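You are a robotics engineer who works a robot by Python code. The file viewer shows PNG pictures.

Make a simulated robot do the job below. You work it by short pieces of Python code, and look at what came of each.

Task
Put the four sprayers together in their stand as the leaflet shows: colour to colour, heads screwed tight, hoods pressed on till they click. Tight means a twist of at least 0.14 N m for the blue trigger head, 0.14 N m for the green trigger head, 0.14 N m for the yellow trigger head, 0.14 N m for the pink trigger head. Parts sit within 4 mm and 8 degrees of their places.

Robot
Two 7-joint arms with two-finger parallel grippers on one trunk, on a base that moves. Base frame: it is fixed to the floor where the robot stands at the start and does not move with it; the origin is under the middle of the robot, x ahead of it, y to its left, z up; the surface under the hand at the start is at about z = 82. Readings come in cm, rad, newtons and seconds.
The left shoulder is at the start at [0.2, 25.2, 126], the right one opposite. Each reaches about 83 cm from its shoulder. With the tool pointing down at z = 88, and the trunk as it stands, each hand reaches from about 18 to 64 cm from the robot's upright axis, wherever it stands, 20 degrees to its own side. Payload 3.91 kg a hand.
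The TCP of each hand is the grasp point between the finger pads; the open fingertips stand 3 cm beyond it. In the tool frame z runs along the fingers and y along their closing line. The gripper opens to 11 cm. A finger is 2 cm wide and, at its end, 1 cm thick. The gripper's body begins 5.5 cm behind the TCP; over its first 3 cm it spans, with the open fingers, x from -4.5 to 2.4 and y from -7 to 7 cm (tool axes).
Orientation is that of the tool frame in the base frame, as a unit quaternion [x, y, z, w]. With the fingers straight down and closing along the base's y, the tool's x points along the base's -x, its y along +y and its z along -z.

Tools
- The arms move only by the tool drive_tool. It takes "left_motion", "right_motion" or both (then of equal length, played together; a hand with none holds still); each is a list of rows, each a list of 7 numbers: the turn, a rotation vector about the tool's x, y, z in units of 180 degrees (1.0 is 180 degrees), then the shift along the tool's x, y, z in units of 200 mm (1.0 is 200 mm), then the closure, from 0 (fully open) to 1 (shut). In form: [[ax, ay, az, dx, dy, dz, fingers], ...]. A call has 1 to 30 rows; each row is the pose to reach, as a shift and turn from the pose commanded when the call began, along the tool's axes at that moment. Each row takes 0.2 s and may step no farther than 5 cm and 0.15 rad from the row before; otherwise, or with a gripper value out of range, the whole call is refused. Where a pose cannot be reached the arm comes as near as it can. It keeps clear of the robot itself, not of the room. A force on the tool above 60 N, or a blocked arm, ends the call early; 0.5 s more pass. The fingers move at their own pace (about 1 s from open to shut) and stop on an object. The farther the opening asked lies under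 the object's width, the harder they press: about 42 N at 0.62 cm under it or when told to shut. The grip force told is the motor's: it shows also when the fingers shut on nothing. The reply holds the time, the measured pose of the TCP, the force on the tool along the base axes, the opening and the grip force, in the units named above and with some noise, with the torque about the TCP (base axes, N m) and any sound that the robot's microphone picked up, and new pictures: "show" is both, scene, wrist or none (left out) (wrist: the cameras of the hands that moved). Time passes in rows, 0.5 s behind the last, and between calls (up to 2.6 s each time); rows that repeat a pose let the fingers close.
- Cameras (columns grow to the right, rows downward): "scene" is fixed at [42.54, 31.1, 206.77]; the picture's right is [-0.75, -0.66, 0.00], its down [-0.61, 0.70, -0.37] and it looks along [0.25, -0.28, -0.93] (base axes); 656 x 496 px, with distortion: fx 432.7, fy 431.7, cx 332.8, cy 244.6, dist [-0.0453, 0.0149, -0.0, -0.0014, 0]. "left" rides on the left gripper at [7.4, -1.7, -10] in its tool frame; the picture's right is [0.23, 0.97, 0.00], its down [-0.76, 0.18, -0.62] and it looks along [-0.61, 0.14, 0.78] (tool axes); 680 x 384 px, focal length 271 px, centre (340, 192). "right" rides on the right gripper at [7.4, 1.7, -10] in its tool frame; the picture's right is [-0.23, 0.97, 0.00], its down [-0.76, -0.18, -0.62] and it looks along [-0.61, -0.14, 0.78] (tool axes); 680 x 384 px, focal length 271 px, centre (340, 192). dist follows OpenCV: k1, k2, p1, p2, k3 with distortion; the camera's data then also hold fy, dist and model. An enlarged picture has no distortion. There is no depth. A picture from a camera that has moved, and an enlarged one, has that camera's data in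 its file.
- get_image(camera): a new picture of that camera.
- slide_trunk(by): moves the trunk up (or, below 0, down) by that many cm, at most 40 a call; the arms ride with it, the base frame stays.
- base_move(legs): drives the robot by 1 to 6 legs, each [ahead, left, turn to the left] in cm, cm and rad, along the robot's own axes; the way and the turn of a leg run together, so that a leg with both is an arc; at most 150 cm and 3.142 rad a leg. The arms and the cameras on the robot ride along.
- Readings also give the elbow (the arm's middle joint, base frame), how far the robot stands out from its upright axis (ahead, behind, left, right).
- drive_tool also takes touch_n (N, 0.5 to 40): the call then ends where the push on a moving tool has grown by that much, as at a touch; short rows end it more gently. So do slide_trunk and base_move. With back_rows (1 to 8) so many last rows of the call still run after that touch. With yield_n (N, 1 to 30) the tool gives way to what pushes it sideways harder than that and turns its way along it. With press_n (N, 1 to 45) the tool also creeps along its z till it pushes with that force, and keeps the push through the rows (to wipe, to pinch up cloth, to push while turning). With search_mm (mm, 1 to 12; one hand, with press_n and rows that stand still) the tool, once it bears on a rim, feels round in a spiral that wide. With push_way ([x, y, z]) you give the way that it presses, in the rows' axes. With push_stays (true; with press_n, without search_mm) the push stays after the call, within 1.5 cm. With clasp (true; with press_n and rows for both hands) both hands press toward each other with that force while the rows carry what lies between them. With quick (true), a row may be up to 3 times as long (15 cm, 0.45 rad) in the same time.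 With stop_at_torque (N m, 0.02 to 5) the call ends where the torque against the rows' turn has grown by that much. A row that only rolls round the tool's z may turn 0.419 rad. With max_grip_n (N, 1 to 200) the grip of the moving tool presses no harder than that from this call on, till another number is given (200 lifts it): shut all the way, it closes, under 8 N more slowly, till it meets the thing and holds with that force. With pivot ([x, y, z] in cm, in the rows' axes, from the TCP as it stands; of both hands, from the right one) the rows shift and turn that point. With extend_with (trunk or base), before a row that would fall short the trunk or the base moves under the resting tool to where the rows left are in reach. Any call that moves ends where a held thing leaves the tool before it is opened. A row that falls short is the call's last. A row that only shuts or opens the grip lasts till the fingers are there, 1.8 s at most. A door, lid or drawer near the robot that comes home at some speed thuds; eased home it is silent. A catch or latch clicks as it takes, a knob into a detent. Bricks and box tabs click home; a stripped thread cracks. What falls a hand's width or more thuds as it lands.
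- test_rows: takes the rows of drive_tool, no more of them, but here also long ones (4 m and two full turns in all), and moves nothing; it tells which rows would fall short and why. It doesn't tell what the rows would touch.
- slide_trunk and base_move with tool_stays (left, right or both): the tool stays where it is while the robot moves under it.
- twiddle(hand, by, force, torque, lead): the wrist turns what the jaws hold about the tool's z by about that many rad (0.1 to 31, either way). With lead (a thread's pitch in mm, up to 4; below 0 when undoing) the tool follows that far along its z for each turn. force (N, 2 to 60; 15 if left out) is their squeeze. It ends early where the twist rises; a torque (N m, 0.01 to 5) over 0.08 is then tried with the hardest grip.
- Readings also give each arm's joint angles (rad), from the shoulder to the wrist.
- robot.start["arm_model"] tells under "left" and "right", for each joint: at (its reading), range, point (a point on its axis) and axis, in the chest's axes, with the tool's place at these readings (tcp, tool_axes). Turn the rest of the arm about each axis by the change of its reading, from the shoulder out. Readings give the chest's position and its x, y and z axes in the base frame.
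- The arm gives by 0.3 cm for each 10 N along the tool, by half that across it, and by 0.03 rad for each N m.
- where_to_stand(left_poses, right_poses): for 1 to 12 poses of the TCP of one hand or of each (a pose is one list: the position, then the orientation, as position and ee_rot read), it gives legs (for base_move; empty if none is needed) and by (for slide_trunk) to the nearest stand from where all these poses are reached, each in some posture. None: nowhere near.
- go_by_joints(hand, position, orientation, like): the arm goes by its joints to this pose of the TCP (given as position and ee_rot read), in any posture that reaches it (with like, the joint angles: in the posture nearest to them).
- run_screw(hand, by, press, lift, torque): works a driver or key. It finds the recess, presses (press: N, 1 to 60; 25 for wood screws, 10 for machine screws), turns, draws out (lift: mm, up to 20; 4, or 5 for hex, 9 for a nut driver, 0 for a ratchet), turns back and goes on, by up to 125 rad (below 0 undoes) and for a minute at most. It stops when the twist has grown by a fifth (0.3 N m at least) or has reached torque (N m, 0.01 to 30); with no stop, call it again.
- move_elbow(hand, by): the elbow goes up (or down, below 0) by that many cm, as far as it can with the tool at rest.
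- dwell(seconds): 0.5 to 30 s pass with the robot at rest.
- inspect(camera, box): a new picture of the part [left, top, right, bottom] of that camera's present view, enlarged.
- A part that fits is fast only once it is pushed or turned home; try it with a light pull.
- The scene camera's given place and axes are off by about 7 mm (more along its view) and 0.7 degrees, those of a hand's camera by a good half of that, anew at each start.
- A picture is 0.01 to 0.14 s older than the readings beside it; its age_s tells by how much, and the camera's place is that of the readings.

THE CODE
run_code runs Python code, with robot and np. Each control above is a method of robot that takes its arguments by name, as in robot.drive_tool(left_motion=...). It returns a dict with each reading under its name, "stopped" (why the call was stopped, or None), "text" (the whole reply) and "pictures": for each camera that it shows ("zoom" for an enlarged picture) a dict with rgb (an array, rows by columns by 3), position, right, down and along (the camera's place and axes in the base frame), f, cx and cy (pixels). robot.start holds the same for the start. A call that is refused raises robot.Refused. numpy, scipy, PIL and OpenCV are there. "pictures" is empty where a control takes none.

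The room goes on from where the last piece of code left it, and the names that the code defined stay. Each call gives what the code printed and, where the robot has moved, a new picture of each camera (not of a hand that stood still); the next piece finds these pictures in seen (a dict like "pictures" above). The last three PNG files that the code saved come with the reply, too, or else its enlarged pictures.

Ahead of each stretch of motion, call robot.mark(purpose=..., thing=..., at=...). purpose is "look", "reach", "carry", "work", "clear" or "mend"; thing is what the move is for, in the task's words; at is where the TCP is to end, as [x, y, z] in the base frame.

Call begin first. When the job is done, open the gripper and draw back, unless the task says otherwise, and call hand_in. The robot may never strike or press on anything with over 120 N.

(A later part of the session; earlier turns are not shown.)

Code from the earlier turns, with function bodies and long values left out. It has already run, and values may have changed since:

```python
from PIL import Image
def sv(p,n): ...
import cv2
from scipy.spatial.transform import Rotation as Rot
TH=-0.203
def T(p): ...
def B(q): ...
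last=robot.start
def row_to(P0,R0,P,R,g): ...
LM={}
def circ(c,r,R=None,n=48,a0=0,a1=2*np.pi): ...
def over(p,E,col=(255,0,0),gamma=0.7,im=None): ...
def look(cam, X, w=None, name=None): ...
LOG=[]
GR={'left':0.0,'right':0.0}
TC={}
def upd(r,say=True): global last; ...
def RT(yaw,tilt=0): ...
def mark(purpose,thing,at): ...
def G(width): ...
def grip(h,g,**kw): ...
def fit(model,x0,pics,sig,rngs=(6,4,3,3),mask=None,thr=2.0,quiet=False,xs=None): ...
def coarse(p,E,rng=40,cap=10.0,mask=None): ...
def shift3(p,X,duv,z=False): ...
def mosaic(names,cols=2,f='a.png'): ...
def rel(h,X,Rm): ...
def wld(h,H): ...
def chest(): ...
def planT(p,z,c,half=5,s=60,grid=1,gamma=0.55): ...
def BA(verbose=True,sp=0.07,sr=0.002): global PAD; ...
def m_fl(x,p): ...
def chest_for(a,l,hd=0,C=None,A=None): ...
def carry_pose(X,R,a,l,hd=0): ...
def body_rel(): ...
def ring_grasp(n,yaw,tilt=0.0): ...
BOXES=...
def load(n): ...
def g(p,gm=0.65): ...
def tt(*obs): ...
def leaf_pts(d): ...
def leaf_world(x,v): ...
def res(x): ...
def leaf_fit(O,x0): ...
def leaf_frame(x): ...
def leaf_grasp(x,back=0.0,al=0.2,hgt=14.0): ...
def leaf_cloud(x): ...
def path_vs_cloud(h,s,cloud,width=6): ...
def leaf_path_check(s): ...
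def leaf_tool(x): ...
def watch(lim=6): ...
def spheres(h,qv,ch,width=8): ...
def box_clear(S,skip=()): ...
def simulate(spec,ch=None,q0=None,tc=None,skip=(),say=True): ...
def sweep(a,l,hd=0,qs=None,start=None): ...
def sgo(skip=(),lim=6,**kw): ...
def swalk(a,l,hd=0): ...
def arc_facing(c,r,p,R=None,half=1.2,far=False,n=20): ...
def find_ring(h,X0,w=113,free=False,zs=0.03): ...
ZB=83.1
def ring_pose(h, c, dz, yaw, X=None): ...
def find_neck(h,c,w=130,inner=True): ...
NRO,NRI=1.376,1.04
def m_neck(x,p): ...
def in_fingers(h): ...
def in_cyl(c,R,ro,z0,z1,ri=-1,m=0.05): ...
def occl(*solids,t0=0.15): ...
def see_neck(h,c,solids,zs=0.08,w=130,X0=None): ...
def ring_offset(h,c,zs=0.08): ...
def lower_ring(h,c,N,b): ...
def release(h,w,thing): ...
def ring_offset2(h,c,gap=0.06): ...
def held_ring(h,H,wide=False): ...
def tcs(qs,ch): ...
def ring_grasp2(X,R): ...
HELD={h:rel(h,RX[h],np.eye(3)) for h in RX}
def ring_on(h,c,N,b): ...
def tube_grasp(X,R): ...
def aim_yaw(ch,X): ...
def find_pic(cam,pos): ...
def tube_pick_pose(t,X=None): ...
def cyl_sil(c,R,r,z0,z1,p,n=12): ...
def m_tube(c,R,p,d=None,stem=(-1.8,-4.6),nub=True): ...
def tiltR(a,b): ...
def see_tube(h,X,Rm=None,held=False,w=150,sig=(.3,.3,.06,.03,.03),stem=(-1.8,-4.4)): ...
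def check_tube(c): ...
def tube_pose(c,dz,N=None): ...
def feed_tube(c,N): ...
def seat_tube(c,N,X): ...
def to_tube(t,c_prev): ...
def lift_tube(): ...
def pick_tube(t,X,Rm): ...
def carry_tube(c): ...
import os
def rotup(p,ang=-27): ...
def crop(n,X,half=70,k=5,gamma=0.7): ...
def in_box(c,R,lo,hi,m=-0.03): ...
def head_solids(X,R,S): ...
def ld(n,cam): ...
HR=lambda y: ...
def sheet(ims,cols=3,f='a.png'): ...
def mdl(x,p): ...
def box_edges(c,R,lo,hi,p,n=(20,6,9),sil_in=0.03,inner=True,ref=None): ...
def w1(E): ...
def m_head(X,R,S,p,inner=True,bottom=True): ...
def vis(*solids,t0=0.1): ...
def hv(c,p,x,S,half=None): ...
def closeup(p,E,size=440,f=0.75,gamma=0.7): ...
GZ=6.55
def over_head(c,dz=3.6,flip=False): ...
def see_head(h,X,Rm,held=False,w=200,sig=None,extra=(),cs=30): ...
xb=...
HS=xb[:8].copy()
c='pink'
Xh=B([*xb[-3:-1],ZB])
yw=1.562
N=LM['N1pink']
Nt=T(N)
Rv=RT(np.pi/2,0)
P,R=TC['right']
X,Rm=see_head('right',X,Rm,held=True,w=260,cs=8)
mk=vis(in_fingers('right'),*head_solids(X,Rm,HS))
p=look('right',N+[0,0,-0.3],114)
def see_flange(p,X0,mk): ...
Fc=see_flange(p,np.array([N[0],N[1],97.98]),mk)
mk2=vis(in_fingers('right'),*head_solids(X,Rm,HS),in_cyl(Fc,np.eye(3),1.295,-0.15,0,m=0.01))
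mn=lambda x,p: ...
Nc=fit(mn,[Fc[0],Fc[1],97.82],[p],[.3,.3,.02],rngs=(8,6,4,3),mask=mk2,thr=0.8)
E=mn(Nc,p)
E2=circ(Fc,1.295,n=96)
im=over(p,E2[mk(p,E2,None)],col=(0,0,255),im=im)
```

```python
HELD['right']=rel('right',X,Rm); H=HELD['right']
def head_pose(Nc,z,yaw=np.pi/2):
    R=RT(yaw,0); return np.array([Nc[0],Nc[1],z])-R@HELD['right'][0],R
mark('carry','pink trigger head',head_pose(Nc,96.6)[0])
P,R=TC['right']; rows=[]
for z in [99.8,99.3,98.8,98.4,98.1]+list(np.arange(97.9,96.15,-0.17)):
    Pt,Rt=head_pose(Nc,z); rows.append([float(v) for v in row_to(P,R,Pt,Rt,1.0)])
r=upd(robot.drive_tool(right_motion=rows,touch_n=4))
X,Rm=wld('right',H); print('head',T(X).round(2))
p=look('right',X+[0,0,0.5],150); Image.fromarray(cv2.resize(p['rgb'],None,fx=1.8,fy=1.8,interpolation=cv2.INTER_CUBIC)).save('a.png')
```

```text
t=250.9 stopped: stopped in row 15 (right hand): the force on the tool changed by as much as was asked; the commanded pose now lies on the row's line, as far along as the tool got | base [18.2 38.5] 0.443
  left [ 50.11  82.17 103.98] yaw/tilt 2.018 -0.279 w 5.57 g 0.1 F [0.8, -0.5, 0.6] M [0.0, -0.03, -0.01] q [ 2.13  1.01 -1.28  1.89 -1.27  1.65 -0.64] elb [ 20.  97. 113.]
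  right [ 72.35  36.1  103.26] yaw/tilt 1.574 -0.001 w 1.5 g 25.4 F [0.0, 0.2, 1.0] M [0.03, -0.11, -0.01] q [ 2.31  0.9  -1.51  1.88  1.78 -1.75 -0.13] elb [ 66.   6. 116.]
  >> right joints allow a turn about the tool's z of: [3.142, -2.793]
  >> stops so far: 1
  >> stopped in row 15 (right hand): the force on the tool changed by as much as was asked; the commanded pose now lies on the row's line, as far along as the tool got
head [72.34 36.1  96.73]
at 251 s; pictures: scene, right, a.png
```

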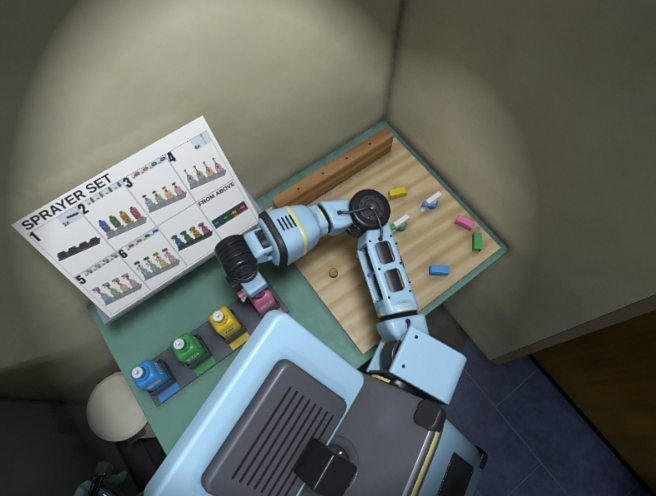

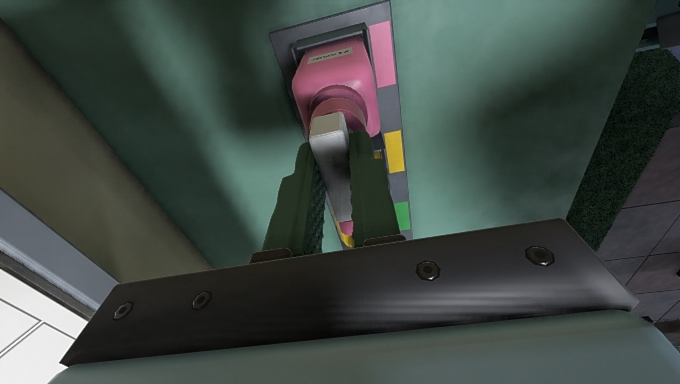

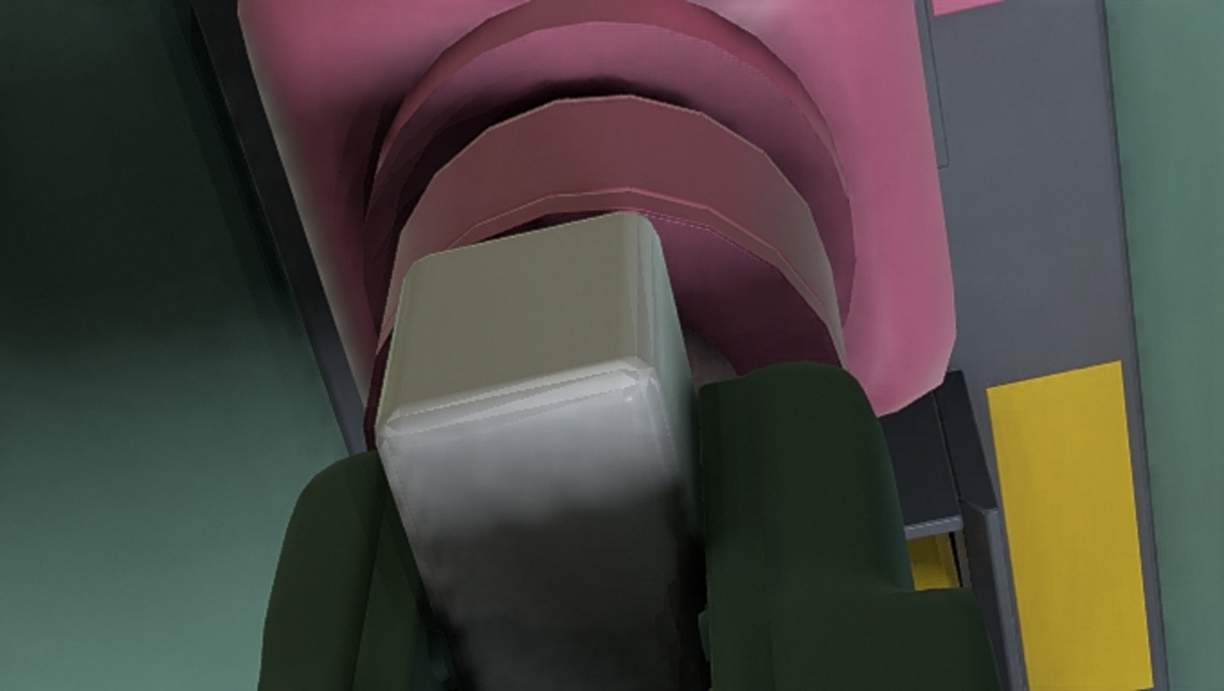

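```python
def roll(h,by,step=0.2,g=None,ease=True,**kw):
    n=max(int(np.ceil(abs(by)/step))+(1 if ease else 0),1); sp=np.ones(n)
    if ease and n>=4: sp[0]=sp[-1]=0.5
    S=np.cumsum(sp)/sp.sum()*by; g=GR[h] if g is None else g; GR[h]=g
    return upd(robot.drive_tool(**{h+'_motion':[[0,0,float(s/np.pi),0,0,0,g] for s in S]},**kw))
mark('work','pink trigger head',TC['right'][0]-[0,0,0.2])
r=roll('right',3.0,0.2,press_n=5,stop_at_torque=0.07)
X,Rm=wld('right',H); print('head',T(X).round(2))
p=look('right',X+[0,0,0.5],150); Image.fromarray(cv2.resize(p['rgb'],None,fx=1.8,fy=1.8,interpolation=cv2.INTER_CUBIC)).save('a.png')
```

```text
t=254.9 stopped: None | base [18.2 38.5] 0.443
  left [ 50.12  82.17 103.99] yaw/tilt 2.017 -0.279 w 5.57 g 0.0 F [-0.3, 0.9, -0.2] M [-0.02, -0.01, 0.0] q [ 2.13  1.01 -1.28  1.89 -1.27  1.65 -0.64] elb [ 20.  97. 113.]
  right [ 72.2   36.15 103.11] yaw/tilt -1.429 0.000 w 1.5 g 24.8 F [-0.4, 0.1, 5.2] M [0.0, 0.05, 0.05] q [ 2.33  0.9  -1.54  1.89  1.79 -1.74  2.88] elb [ 66.   7. 116.]
  >> right joints allow a turn about the tool's z of: [0.175, -5.76]
  >> stops so far: 1
head [72.2  36.13 96.58]
at 255 s; pictures: scene, right, a.png
```

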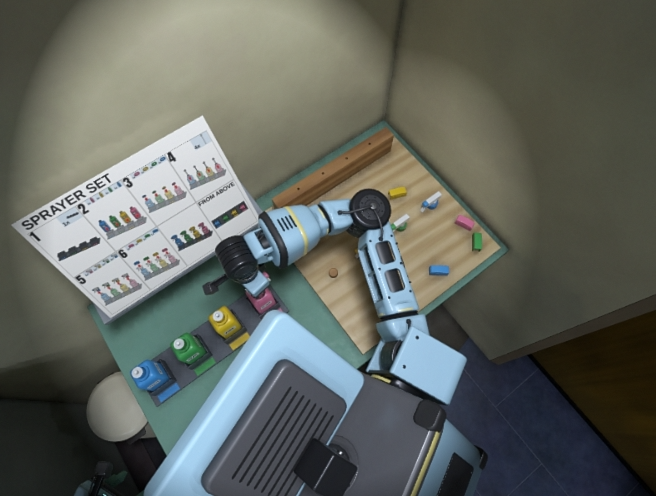

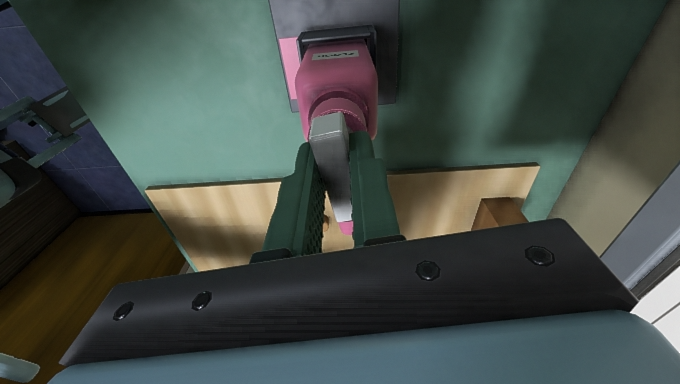

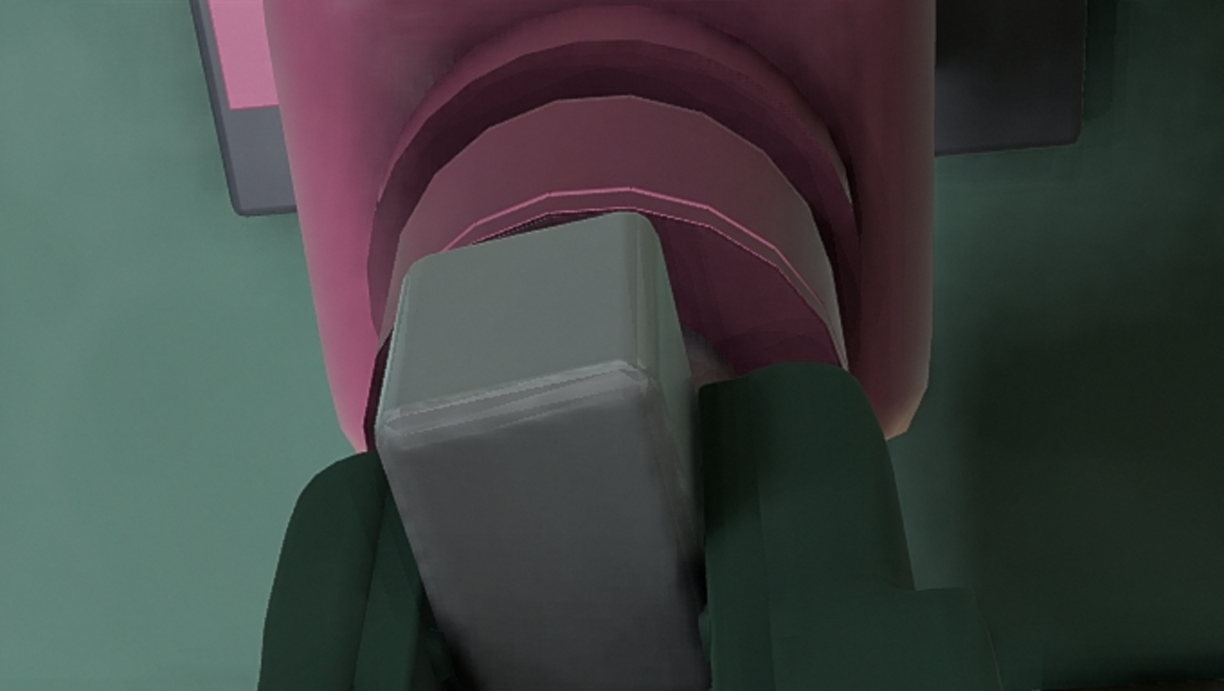

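```python
def regrip(h,thing,back=np.pi,up=2.8,dz=0.0,w=3.2):
    mark('reach',thing,TC[h][0]); g=G(w); t=-back/np.pi
    rows=[[0,0,0,0,0,0,g],[0,0,0,0,0,-0.55*up/20,g],[0,0,0,0,0,-up/20,g]]
    sp=np.r_[0.6,np.ones(7),0.6]; S=np.cumsum(sp)/sp.sum()
    rows+=[[0,0,float(t*s),0,0,-up/20,g] for s in S]
    rows+=[[0,0,t,0,0,-0.55*up/20,g],[0,0,t,0,0,-(dz+0.4)/20,g],[0,0,t,0,0,-dz/20,g],[0,0,t,0,0,-dz/20,1.0]]
    GR[h]=1.0; return upd(robot.drive_tool(**{h+'_motion':rows}))
r=regrip('right','pink trigger head',dz=0.12)
X2,Rm2=see_head('right',X,Rm,held=True,w=260,cs=10); print(rel('right',X2,Rm2)[0])
Image.fromarray(cv2.resize(see_head.im,None,fx=1.8,fy=1.8,interpolation=cv2.INTER_CUBIC)).save('a.png')
```

```text
t=260.1 stopped: None | base [18.2 38.5] 0.443
  left [ 50.12  82.18 103.98] yaw/tilt 2.017 -0.279 w 5.57 g 0.0 F [0.1, 0.0, 0.0] M [0.04, -0.02, -0.02] q [ 2.12  1.01 -1.28  1.89 -1.27  1.65 -0.64] elb [ 20.  97. 113.]
  right [ 72.22  36.16 103.  ] yaw/tilt 1.715 0.004 w 1.5 g 27.4 F [-0.4, -0.8, -0.4] M [0.01, 0.01, -0.02] q [ 2.21  0.9  -1.4   1.89  1.74 -1.8  -0.25] elb [ 66.   7. 115.]
  >> right joints allow a turn about the tool's z of: [3.316, -2.618]
  >> stops so far: 1
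  head [72.22  36.195 96.622] yaw -1.429 lean [-0.001  0.001  1.   ] good 0.19
[-0.013 -0.001  6.379]
at 260 s; pictures: scene, right, a.png
```

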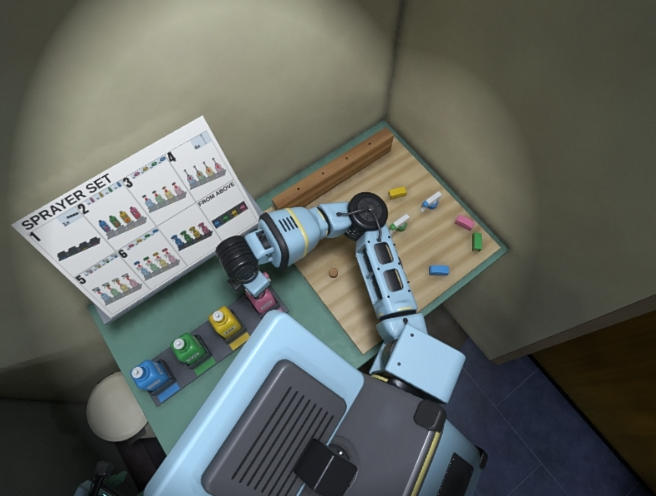

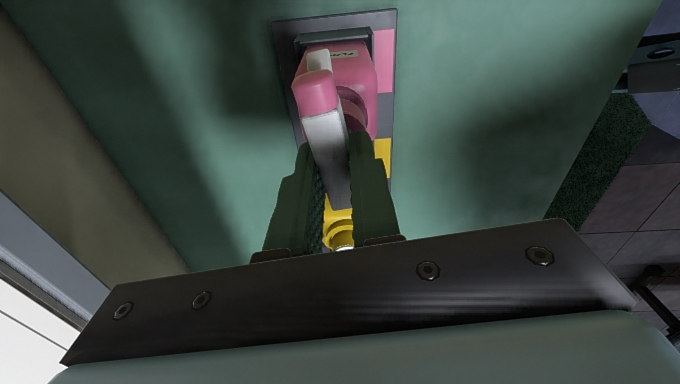

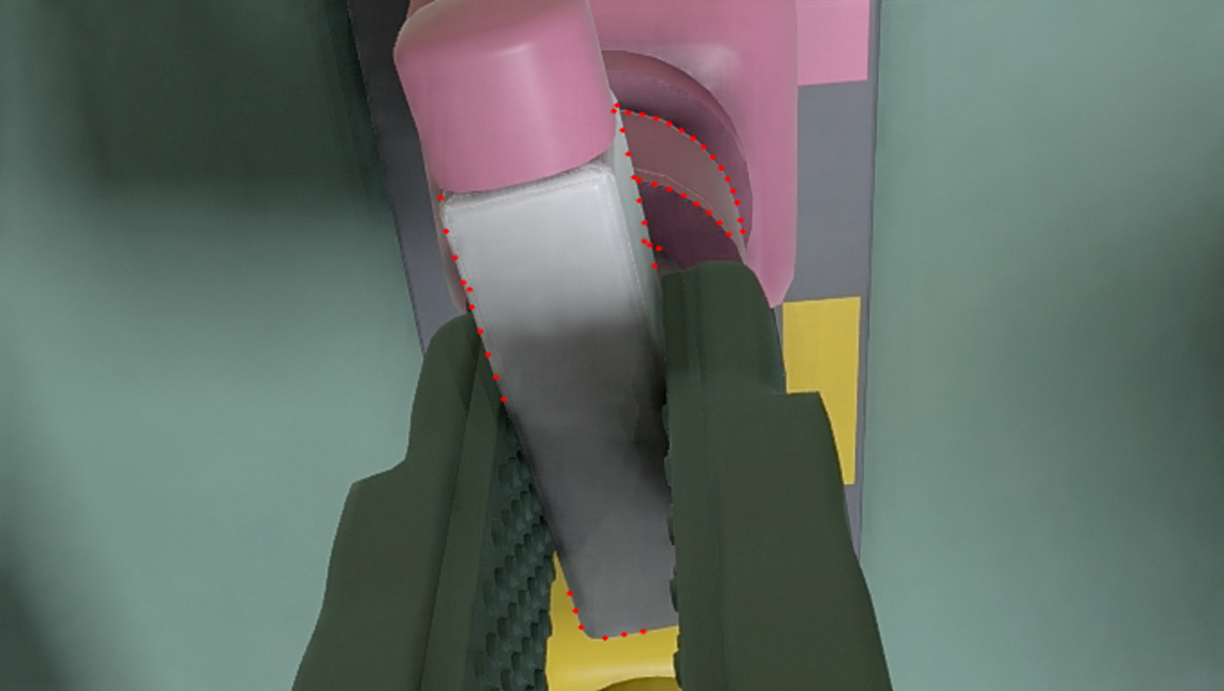

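```python
HELD['right']=H=rel('right',X2,Rm2)
mark('work','pink trigger head',TC['right'][0]-[0,0,0.2])
r=roll('right',3.2,0.125,press_n=4,stop_at_torque=0.07)
X,Rm=wld('right',H); print('head',T(X).round(2))
p=look('right',X+[0,0,0.5],150); Image.fromarray(cv2.resize(p['rgb'],None,fx=1.8,fy=1.8,interpolation=cv2.INTER_CUBIC)).save('a.png')
```

```text
t=265.9 stopped: None | base [18.2 38.5] 0.443
  left [ 50.13  82.17 103.98] yaw/tilt 2.017 -0.279 w 5.57 g 0.1 F [0.7, 0.1, -0.7] M [-0.01, -0.02, -0.02] q [ 2.12  1.01 -1.28  1.89 -1.27  1.65 -0.64] elb [ 20.  97. 113.]
  right [ 72.4   35.99 102.82] yaw/tilt -1.486 0.003 w 1.5 g 27.5 F [-0.1, 0.6, 3.6] M [-0.01, 0.03, 0.03] q [ 2.21  0.9  -1.41  1.89  1.74 -1.8   2.95] elb [ 66.   7. 114.]
  >> right joints allow a turn about the tool's z of: [0.0, -5.934]
  >> stops so far: 1
head [72.42 35.96 96.45]
at 266 s; pictures: scene, right, a.png
```

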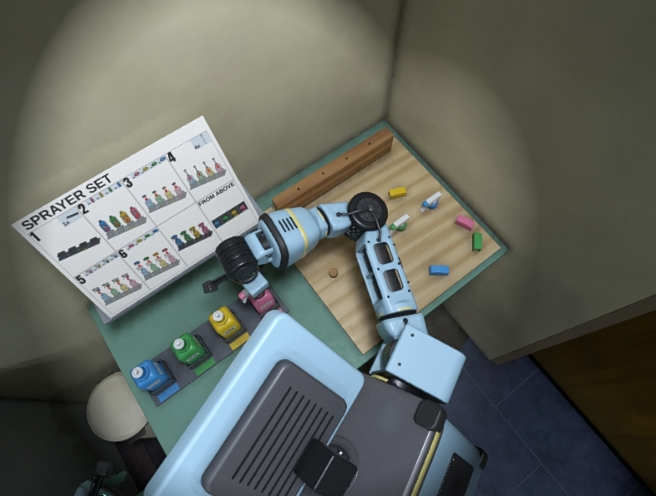

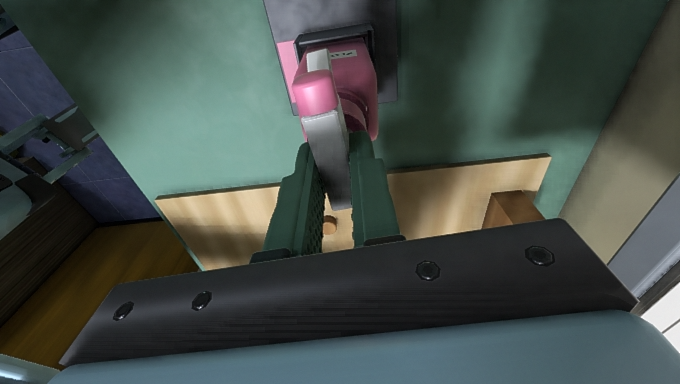

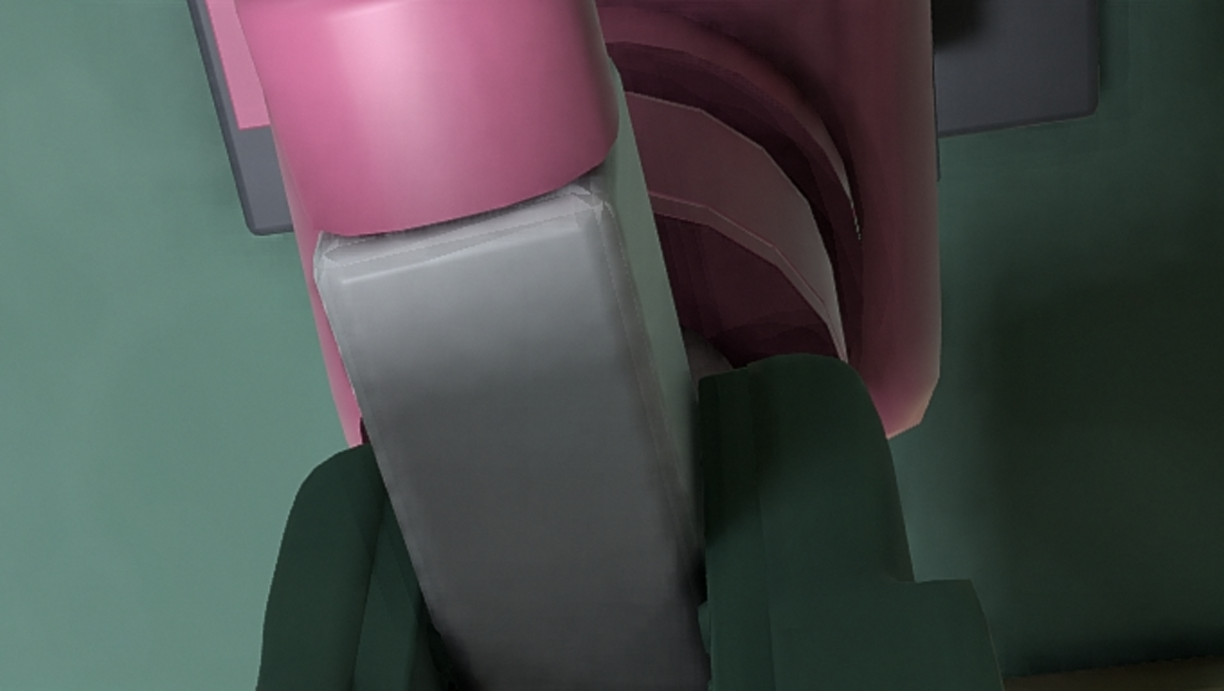

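```python
r=regrip('right','pink trigger head',dz=0.28)
X2,Rm2=see_head('right',X,Rm,held=True,w=260,cs=10); HELD['right']=H=rel('right',X2,Rm2); print(H[0])
assert abs(last['right_width']-1.5)<0.1
mark('work','pink trigger head',TC['right'][0]-[0,0,0.2])
r=roll('right',3.1,0.11,press_n=4,stop_at_torque=0.07)
X,Rm=wld('right',H); print('head',T(X).round(2))
p=look('right',X+[0,0,0.5],150); Image.fromarray(cv2.resize(p['rgb'],None,fx=1.8,fy=1.8,interpolation=cv2.INTER_CUBIC)).save('a.png')
```

```text
t=270.8 stopped: None | base [18.2 38.5] 0.443
  left [ 50.14  82.17 103.98] yaw/tilt 2.017 -0.279 w 5.57 g 0.1 F [-0.3, -0.5, -0.2] M [0.01, 0.01, -0.02] q [ 2.13  1.01 -1.3   1.89 -1.27  1.64 -0.64] elb [ 20.  97. 113.]
  right [ 72.44  36.07 102.98] yaw/tilt 1.655 0.003 w 1.51 g 24.5 F [-0.6, -0.8, -0.2] M [0.01, -0.01, 0.01] q [ 2.22  0.9  -1.41  1.89  1.74 -1.79 -0.2 ] elb [ 66.   7. 115.]
  >> right joints allow a turn about the tool's z of: [3.142, -2.793]
  >> stops so far: 1
  head [72.445 36.174 96.467] yaw 1.652 lean [-0.001  0.003  1.   ] good 0.25
[-0.077 -0.021  6.516]
t=277.2 stopped: None | base [18.2 38.5] 0.441
  left [ 50.12  82.2  103.98] yaw/tilt 2.017 -0.279 w 5.57 g 0.0 F [0.6, -0.8, 0.6] M [0.02, 0.0, 0.01] q [ 2.13  1.01 -1.3   1.89 -1.27  1.64 -0.64] elb [ 20.  97. 113.]
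  right [ 72.35  35.97 102.67] yaw/tilt -1.442 -0.005 w 1.51 g 24.7 F [1.1, 0.4, 4.7] M [0.01, -0.06, 0.02] q [ 2.22  0.91 -1.42  1.89  1.74 -1.78  2.9 ] elb [ 66.   6. 115.]
  >> right joints allow a turn about the tool's z of: [0.0, -5.934]
  >> stops so far: 1
head [72.34 35.93 96.15]
at 277 s; pictures: scene, a.png
```

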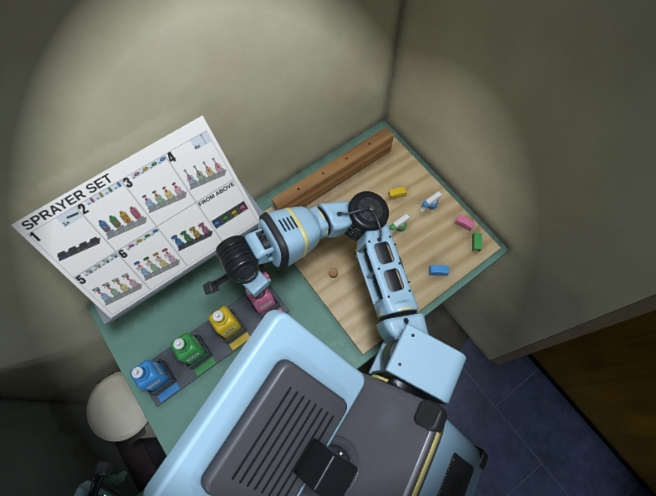

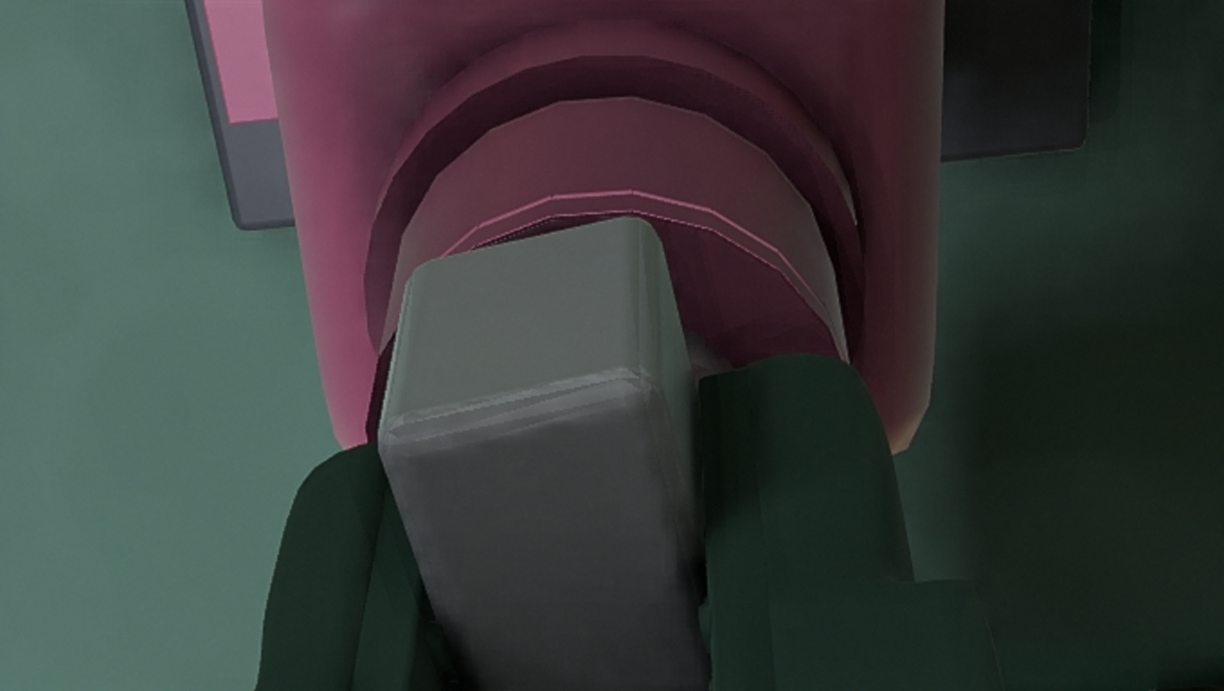

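```python
r=regrip('right','pink trigger head',dz=0.28)
X2,Rm2=see_head('right',X,Rm,held=True,w=260,cs=10); HELD['right']=H=rel('right',X2,Rm2); print(H[0])
assert abs(last['right_width']-1.5)<0.1
mark('work','pink trigger head',TC['right'][0]-[0,0,0.2])
r=roll('right',3.15,0.11,press_n=4,stop_at_torque=0.07)
X,Rm=wld('right',H); print('head',T(X).round(2),'yaw',np.arctan2(Rm[1,0],Rm[0,0])-TH)
p=look('right',X+[0,0,0.5],150); Image.fromarray(cv2.resize(p['rgb'],None,fx=1.8,fy=1.8,interpolation=cv2.INTER_CUBIC)).save('a.png')
```

```text
t=282.4 stopped: None | base [18.2 38.5] 0.443
  left [ 50.14  82.17 103.99] yaw/tilt 2.017 -0.279 w 5.57 g 0.0 F [0.3, 0.3, -0.8] M [-0.01, -0.01, -0.01] q [ 2.14  1.01 -1.31  1.89 -1.26  1.64 -0.64] elb [ 20.  97. 113.]
  right [ 72.44  36.06 102.86] yaw/tilt 1.695 0.002 w 1.51 g 24.9 F [-0.4, -0.5, -0.1] M [-0.01, 0.03, 0.01] q [ 2.24  0.91 -1.44  1.89  1.75 -1.78 -0.24] elb [ 66.   6. 115.]
  >> right joints allow a turn about the tool's z of: [3.316, -2.793]
  >> stops so far: 1
  head [72.406 36.265 96.241] yaw -1.444 lean [0.003 0.001 1.   ] good 0.17
[-0.191  0.003  6.624]
t=289.1 stopped: stopped in row 29 (right hand): the torque grew by the amount asked; the commanded pose is now the measured one | base [18.2 38.5] 0.441
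  left [ 50.13  82.17 103.99] yaw/tilt 2.017 -0.279 w 5.57 g 0.1 F [0.3, -0.2, 0.1] M [0.01, 0.01, 0.01] q [ 2.14  1.01 -1.31  1.89 -1.26  1.64 -0.64] elb [ 20.  97. 113.]
  right [ 72.32  35.9  102.84] yaw/tilt -1.220 -0.008 w 1.51 g 24.6 F [-0.3, 0.6, -0.1] M [-0.01, 0.06, -0.06] q [ 2.24  0.91 -1.44  1.9   1.75 -1.77  2.68] elb [ 66.   7. 115.]
  >> right joints allow a turn about the tool's z of: [0.349, -5.585]
  >> stops so far: 1
  >> stopped in row 29 (right hand): the torque grew by the amount asked; the commanded pose is now the measured one
head [72.37 35.78 96.21] yaw 1.9230429046236548
at 289 s; pictures: scene, right, a.png
```

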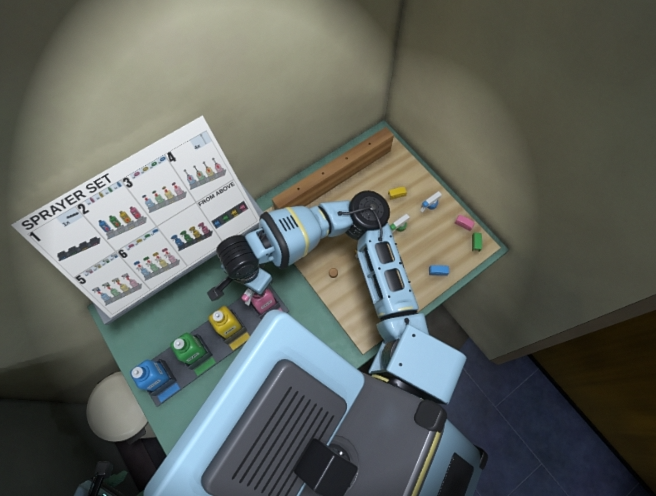

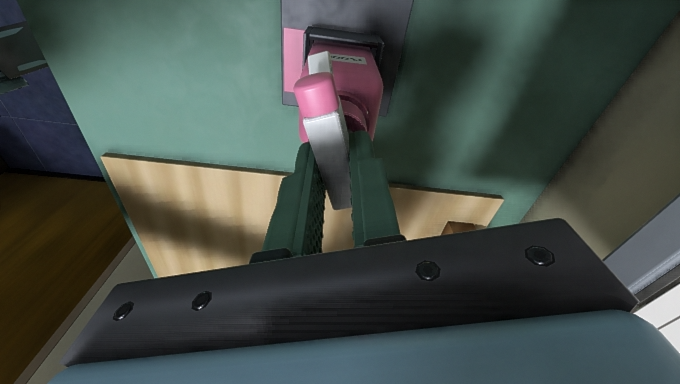

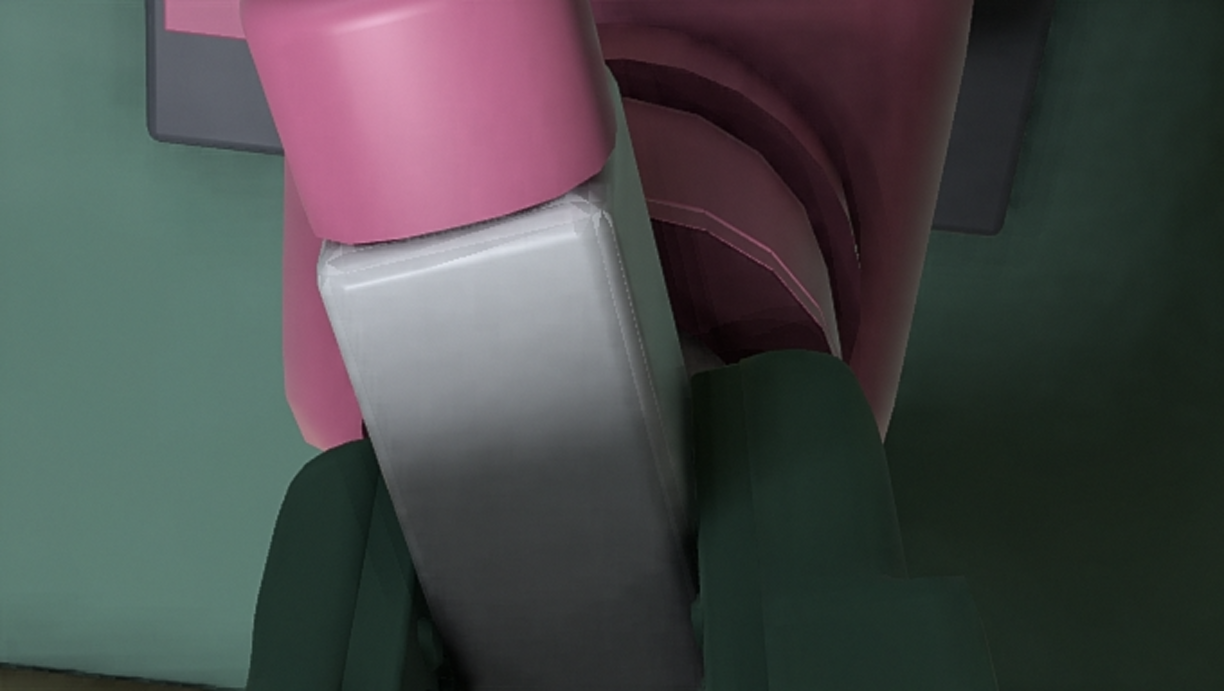

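```python
def tighten(h,by,lim,step=0.03,still=3,**kw):
    n=int(np.ceil(abs(by)/step)); S=list(np.linspace(0,by,n+1)[1:])+[by]*still
    r=upd(robot.drive_tool(**{h+'_motion':[[0,0,float(s/np.pi),0,0,0,1.0] for s in S]},stop_at_torque=lim,**kw))
    X,Rm=wld(h,HELD[h]); print('head',T(X).round(2),'yaw %.3f'%(np.arctan2(Rm[1,0],Rm[0,0])-TH)); return r
mark('work','pink trigger head',TC['right'][0])
r=tighten('right',0.15,0.28)
print(r['text'])
```

```text
t=291.6 stopped: None | base [18.2 38.5] 0.443
  left [ 50.12  82.18 103.98] yaw/tilt 2.018 -0.279 w 5.57 g 0.0 F [-0.3, 0.1, -0.4] M [-0.02, 0.03, -0.02] q [ 2.14  1.01 -1.31  1.89 -1.26  1.64 -0.64] elb [ 20.  97. 113.]
  right [ 72.34  36.11 102.75] yaw/tilt -1.360 -0.011 w 1.51 g 25.0 F [0.4, 2.0, -0.3] M [0.09, 0.07, 0.18] q [ 2.24  0.91 -1.44  1.89  1.75 -1.77  2.81] elb [ 66.   7. 115.]
  >> right joints allow a turn about the tool's z of: [0.175, -5.76]
  >> stops so far: 1
head [72.37 35.99 96.13] yaw 1.783
time: 291.6
left_position: [65.66, 70.3, 103.95]
left_ee_rot: [0.779, -0.61, 0.111, 0.086]
left_wrist_force: [-0.3, 0.1, -0.4]
left_mean force: [0.08, -0.19, 0.15]
left_wrist_torque: [-0.02, 0.03, -0.02]
left_width: 5.57
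left_grip_force: 0.0
left_joint angles: [2.136, 1.012, -1.306, 1.887, -1.265, 1.635, -0.641]
left_elbow: [39.31, 90.98, 112.74]
right_position: [78.15, 20.72, 102.84]
right_ee_rot: [0.705, 0.709, 0.005, -0.003]
right_wrist_force: [0.4, 2.0, -0.3]
right_mean force: [-0.82, 1.09, 0.04]
right_wrist_torque: [0.09, 0.07, 0.18]
right_width: 1.51
right_grip_force: 25.0
right_joint angles: [2.236, 0.909, -1.443, 1.894, 1.749, -1.768, 2.813]
right_elbow: [65.77, -6.49, 115.03]
right joints allow a turn about the tool's z of: [0.175, -5.76]
trunk travel left (down, up): [-37.4, 14.0]
robot x, y, heading: [25.6, 34.03, 0.24]
stands out: [53.9, 30.0, 59.2, 56.6]
chest position: [30.61, 35.39, 111.94]
chest axes: [[0.8491, 0.2093, -0.4851], [-0.2394, 0.9709, -0.0001], [0.471, 0.1162, 0.8745]]
stops so far: 1
at 292 s; pictures: scene, right
```

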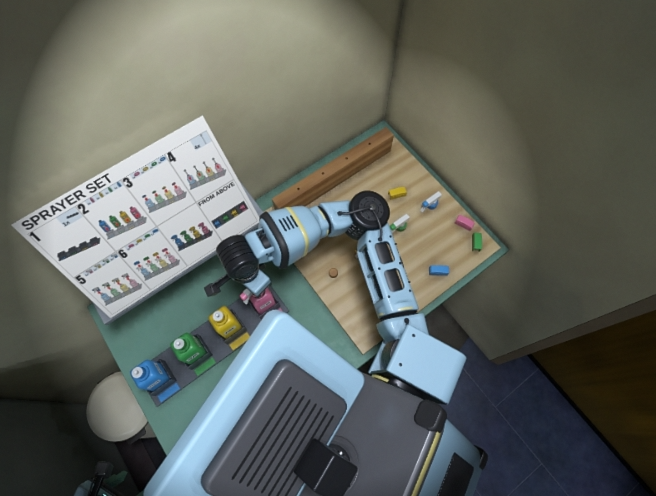

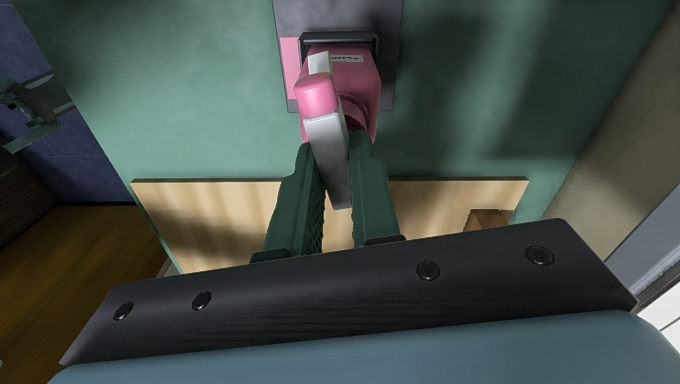

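```python
Ms=[robot.dwell(seconds=0.5)['right_wrist_torque'] for i in range(4)]; print(Ms,np.mean(Ms,0))
a=look('scene',B([72.4,36.2,94]),60); b=look('right',B([72.4,39,88]),170)
Image.fromarray(np.hstack([planT(a,93.5,B([72.4,36.2,0]),5,65),planT(b,86.95,B([72.4,38,0]),5,65)])).save('a.png'); mosaic([a,b],2,'b.png')
print([ (l[0],T(l[1][0]).round(2)) for l in LOG[-2:]]); print(sorted(os.listdir('pics'))[-40:])
```

```text
[[0.07, 0.07, 0.17], [0.1, 0.11, 0.18], [0.11, 0.1, 0.17], [0.02, 0.06, 0.16]] [0.075 0.085 0.17 ]
[('left', array([ 50.14,  82.09, 103.95])), ('right', array([ 72.37,  36.05, 102.84]))]
['914_left.json', '914_left.png', '915_right.json', '915_right.png', '916_right.json', '916_right.png', '917_zoom.json', '917_zoom.png', '919_left.json', '919_left.png', '920_right.json', '920_right.png', '921_right.json', '921_right.png', '922_zoom.json', '922_zoom.png', '923_left.json', '923_left.png', '923_right.json', '923_right.png', '923_scene.json', '923_scene.png', '925_left.json', '925_left.png', '926_right.json', '926_right.png', '927_left.json', '927_left.png', '927_right.json', '927_right.png', '927_scene.json', '927_scene.png', '932_scene.json', '932_scene.png', '933_zoom.json', '933_zoom.png', '934_right.json', '934_right.png', '935_zoom.json', '935_zoom.png']
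at 294 s; pictures: scene, a.png, b.png
```

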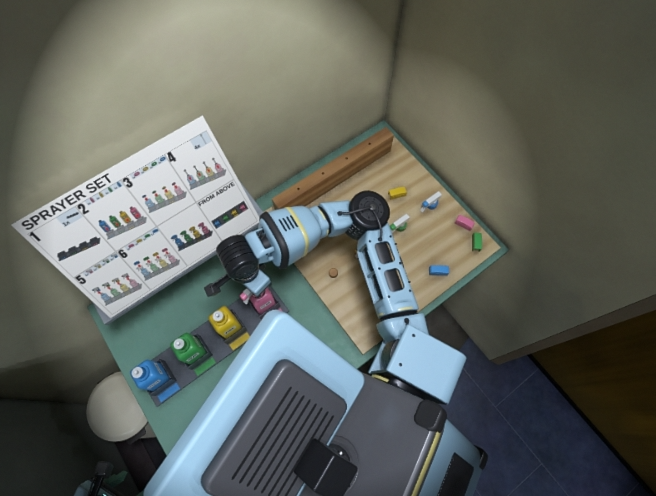

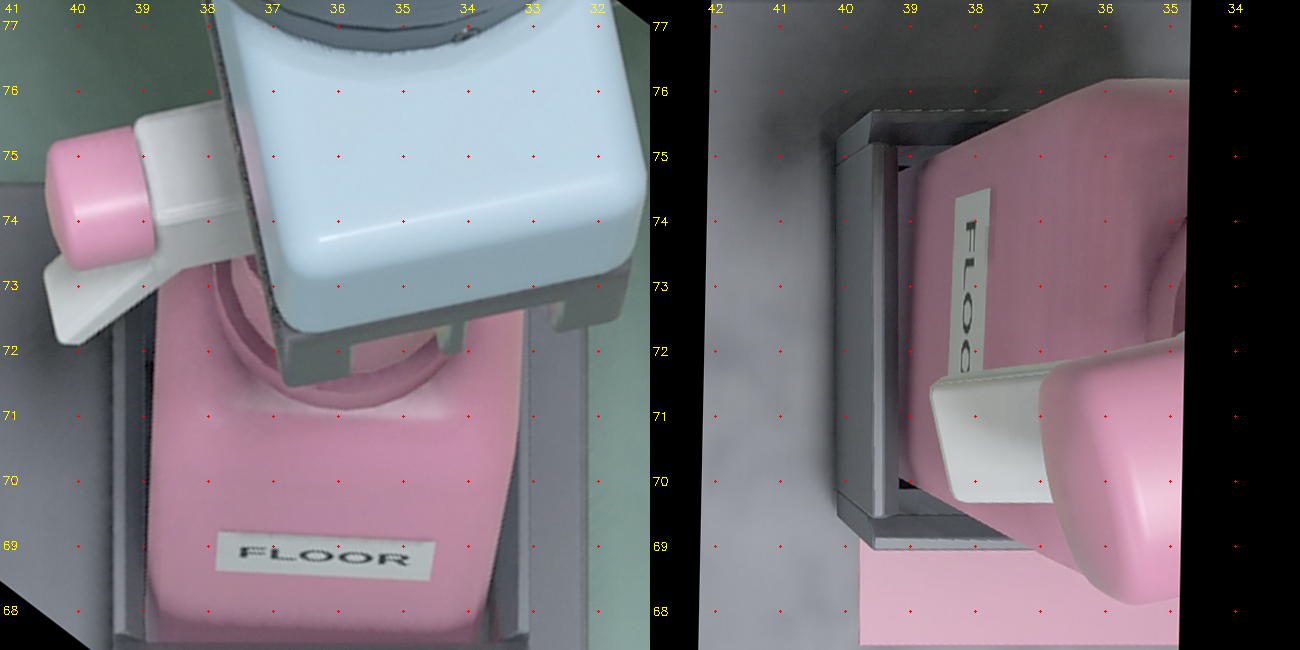

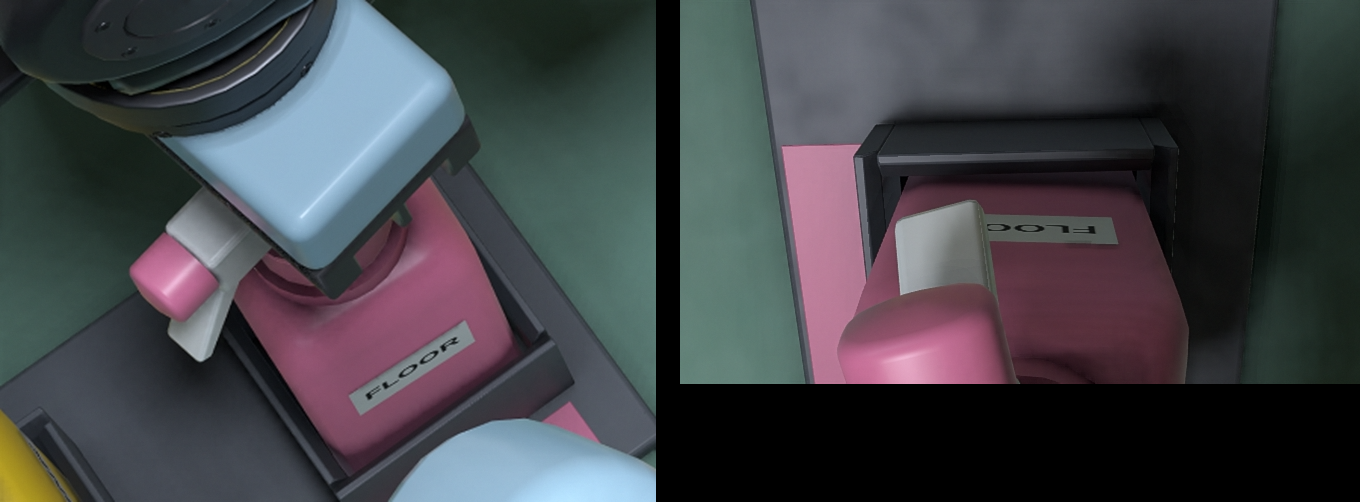

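```python
Image.fromarray(np.hstack([planT(load('923_right'),86.95,B([72.4,38,0]),4,80),planT(load('927_right'),86.95,B([72.4,38,0]),4,80)])).save('a.png')
```

```text
at 294 s; pictures: a.png
```

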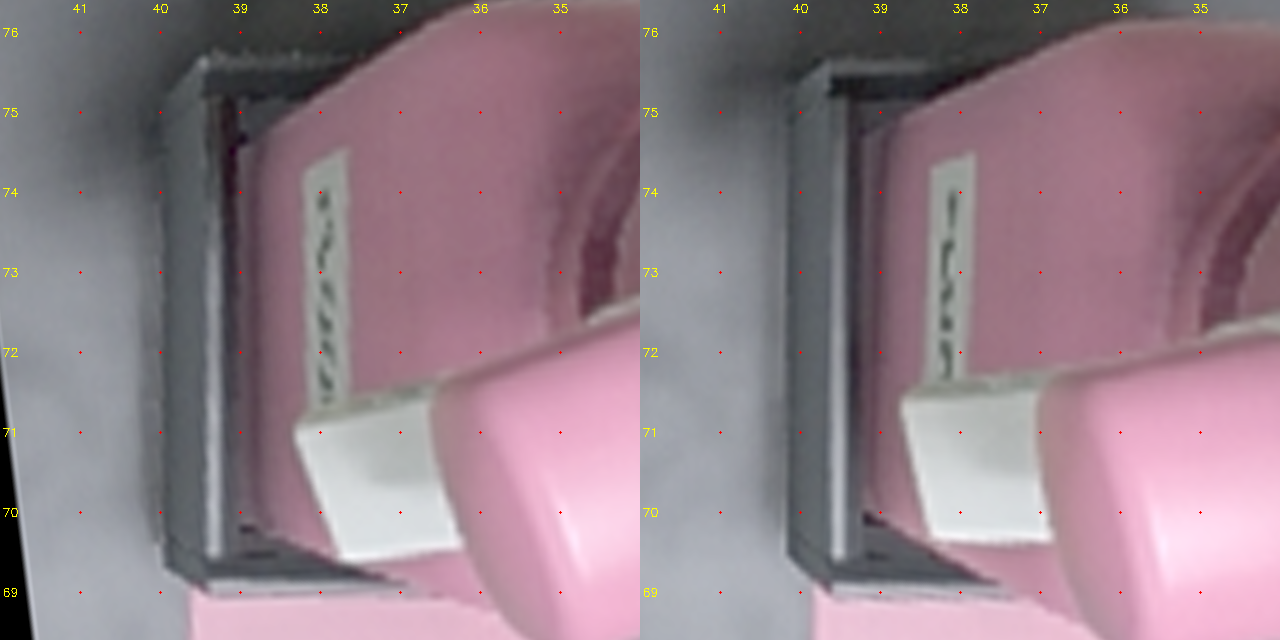

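```python
def torque(h,n=3):
    Ms=np.array([last[h+'_wrist_torque']]+[robot.dwell(seconds=0.5)[h+'_wrist_torque'] for i in range(n)]); print('Mz',Ms[:,2],'mean %.3f'%Ms[:,2].mean()); return Ms[:,2].mean()
r=tighten('right',0.075,0.12,step=0.025,still=2); torque('right',2)
```

```text
t=294.7 stopped: None | base [18.2 38.5] 0.443
  left [ 50.13  82.18 103.98] yaw/tilt 2.017 -0.279 w 5.57 g 0.1 F [-0.5, 1.0, -1.1] M [0.02, -0.02, -0.01] q [ 2.14  1.01 -1.31  1.89 -1.26  1.64 -0.64] elb [ 20.  97. 113.]
  right [ 72.34  36.07 102.76] yaw/tilt -1.435 -0.009 w 1.51 g 23.9 F [0.1, 0.9, 0.9] M [-0.05, 0.0, 0.17] q [ 2.24  0.91 -1.44  1.89  1.75 -1.77  2.89] elb [ 66.   7. 115.]
  >> right joints allow a turn about the tool's z of: [0.0, -5.934]
  >> stops so far: 1
head [72.37 35.94 96.13] yaw 1.709
Mz [0.17 0.19 0.16] mean 0.173
at 296 s; pictures: scene, right
```

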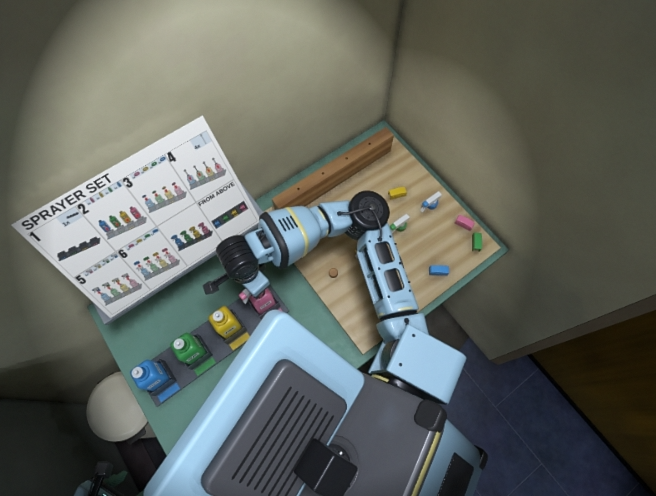

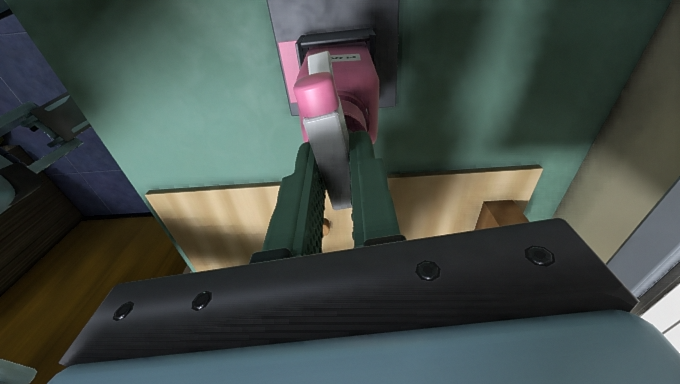

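```python
a2=look('scene',B([72.4,36.2,94]),60); b2=look('right',B([72.4,39,88]),170)
Image.fromarray(np.vstack([np.hstack([planT(a,93.5,B([72.4,36.2,0]),5,65),planT(b,86.95,B([72.4,38,0]),5,65)]),np.hstack([planT(a2,93.5,B([72.4,36.2,0]),5,65),planT(b2,86.95,B([72.4,38,0]),5,65)])])).save('a.png')
s0=load('827_scene')['rgb'].astype(int); s1=robot.get_image(camera='scene')['pictures']['scene']['rgb'].astype(int)
Image.fromarray(cv2.resize(np.clip(np.abs(s1-s0)*3,0,255).astype(np.uint8)[240:440,100:330],None,fx=4,fy=4)).save('b.png')
```

```text
at 296 s; pictures: a.png, b.png
```

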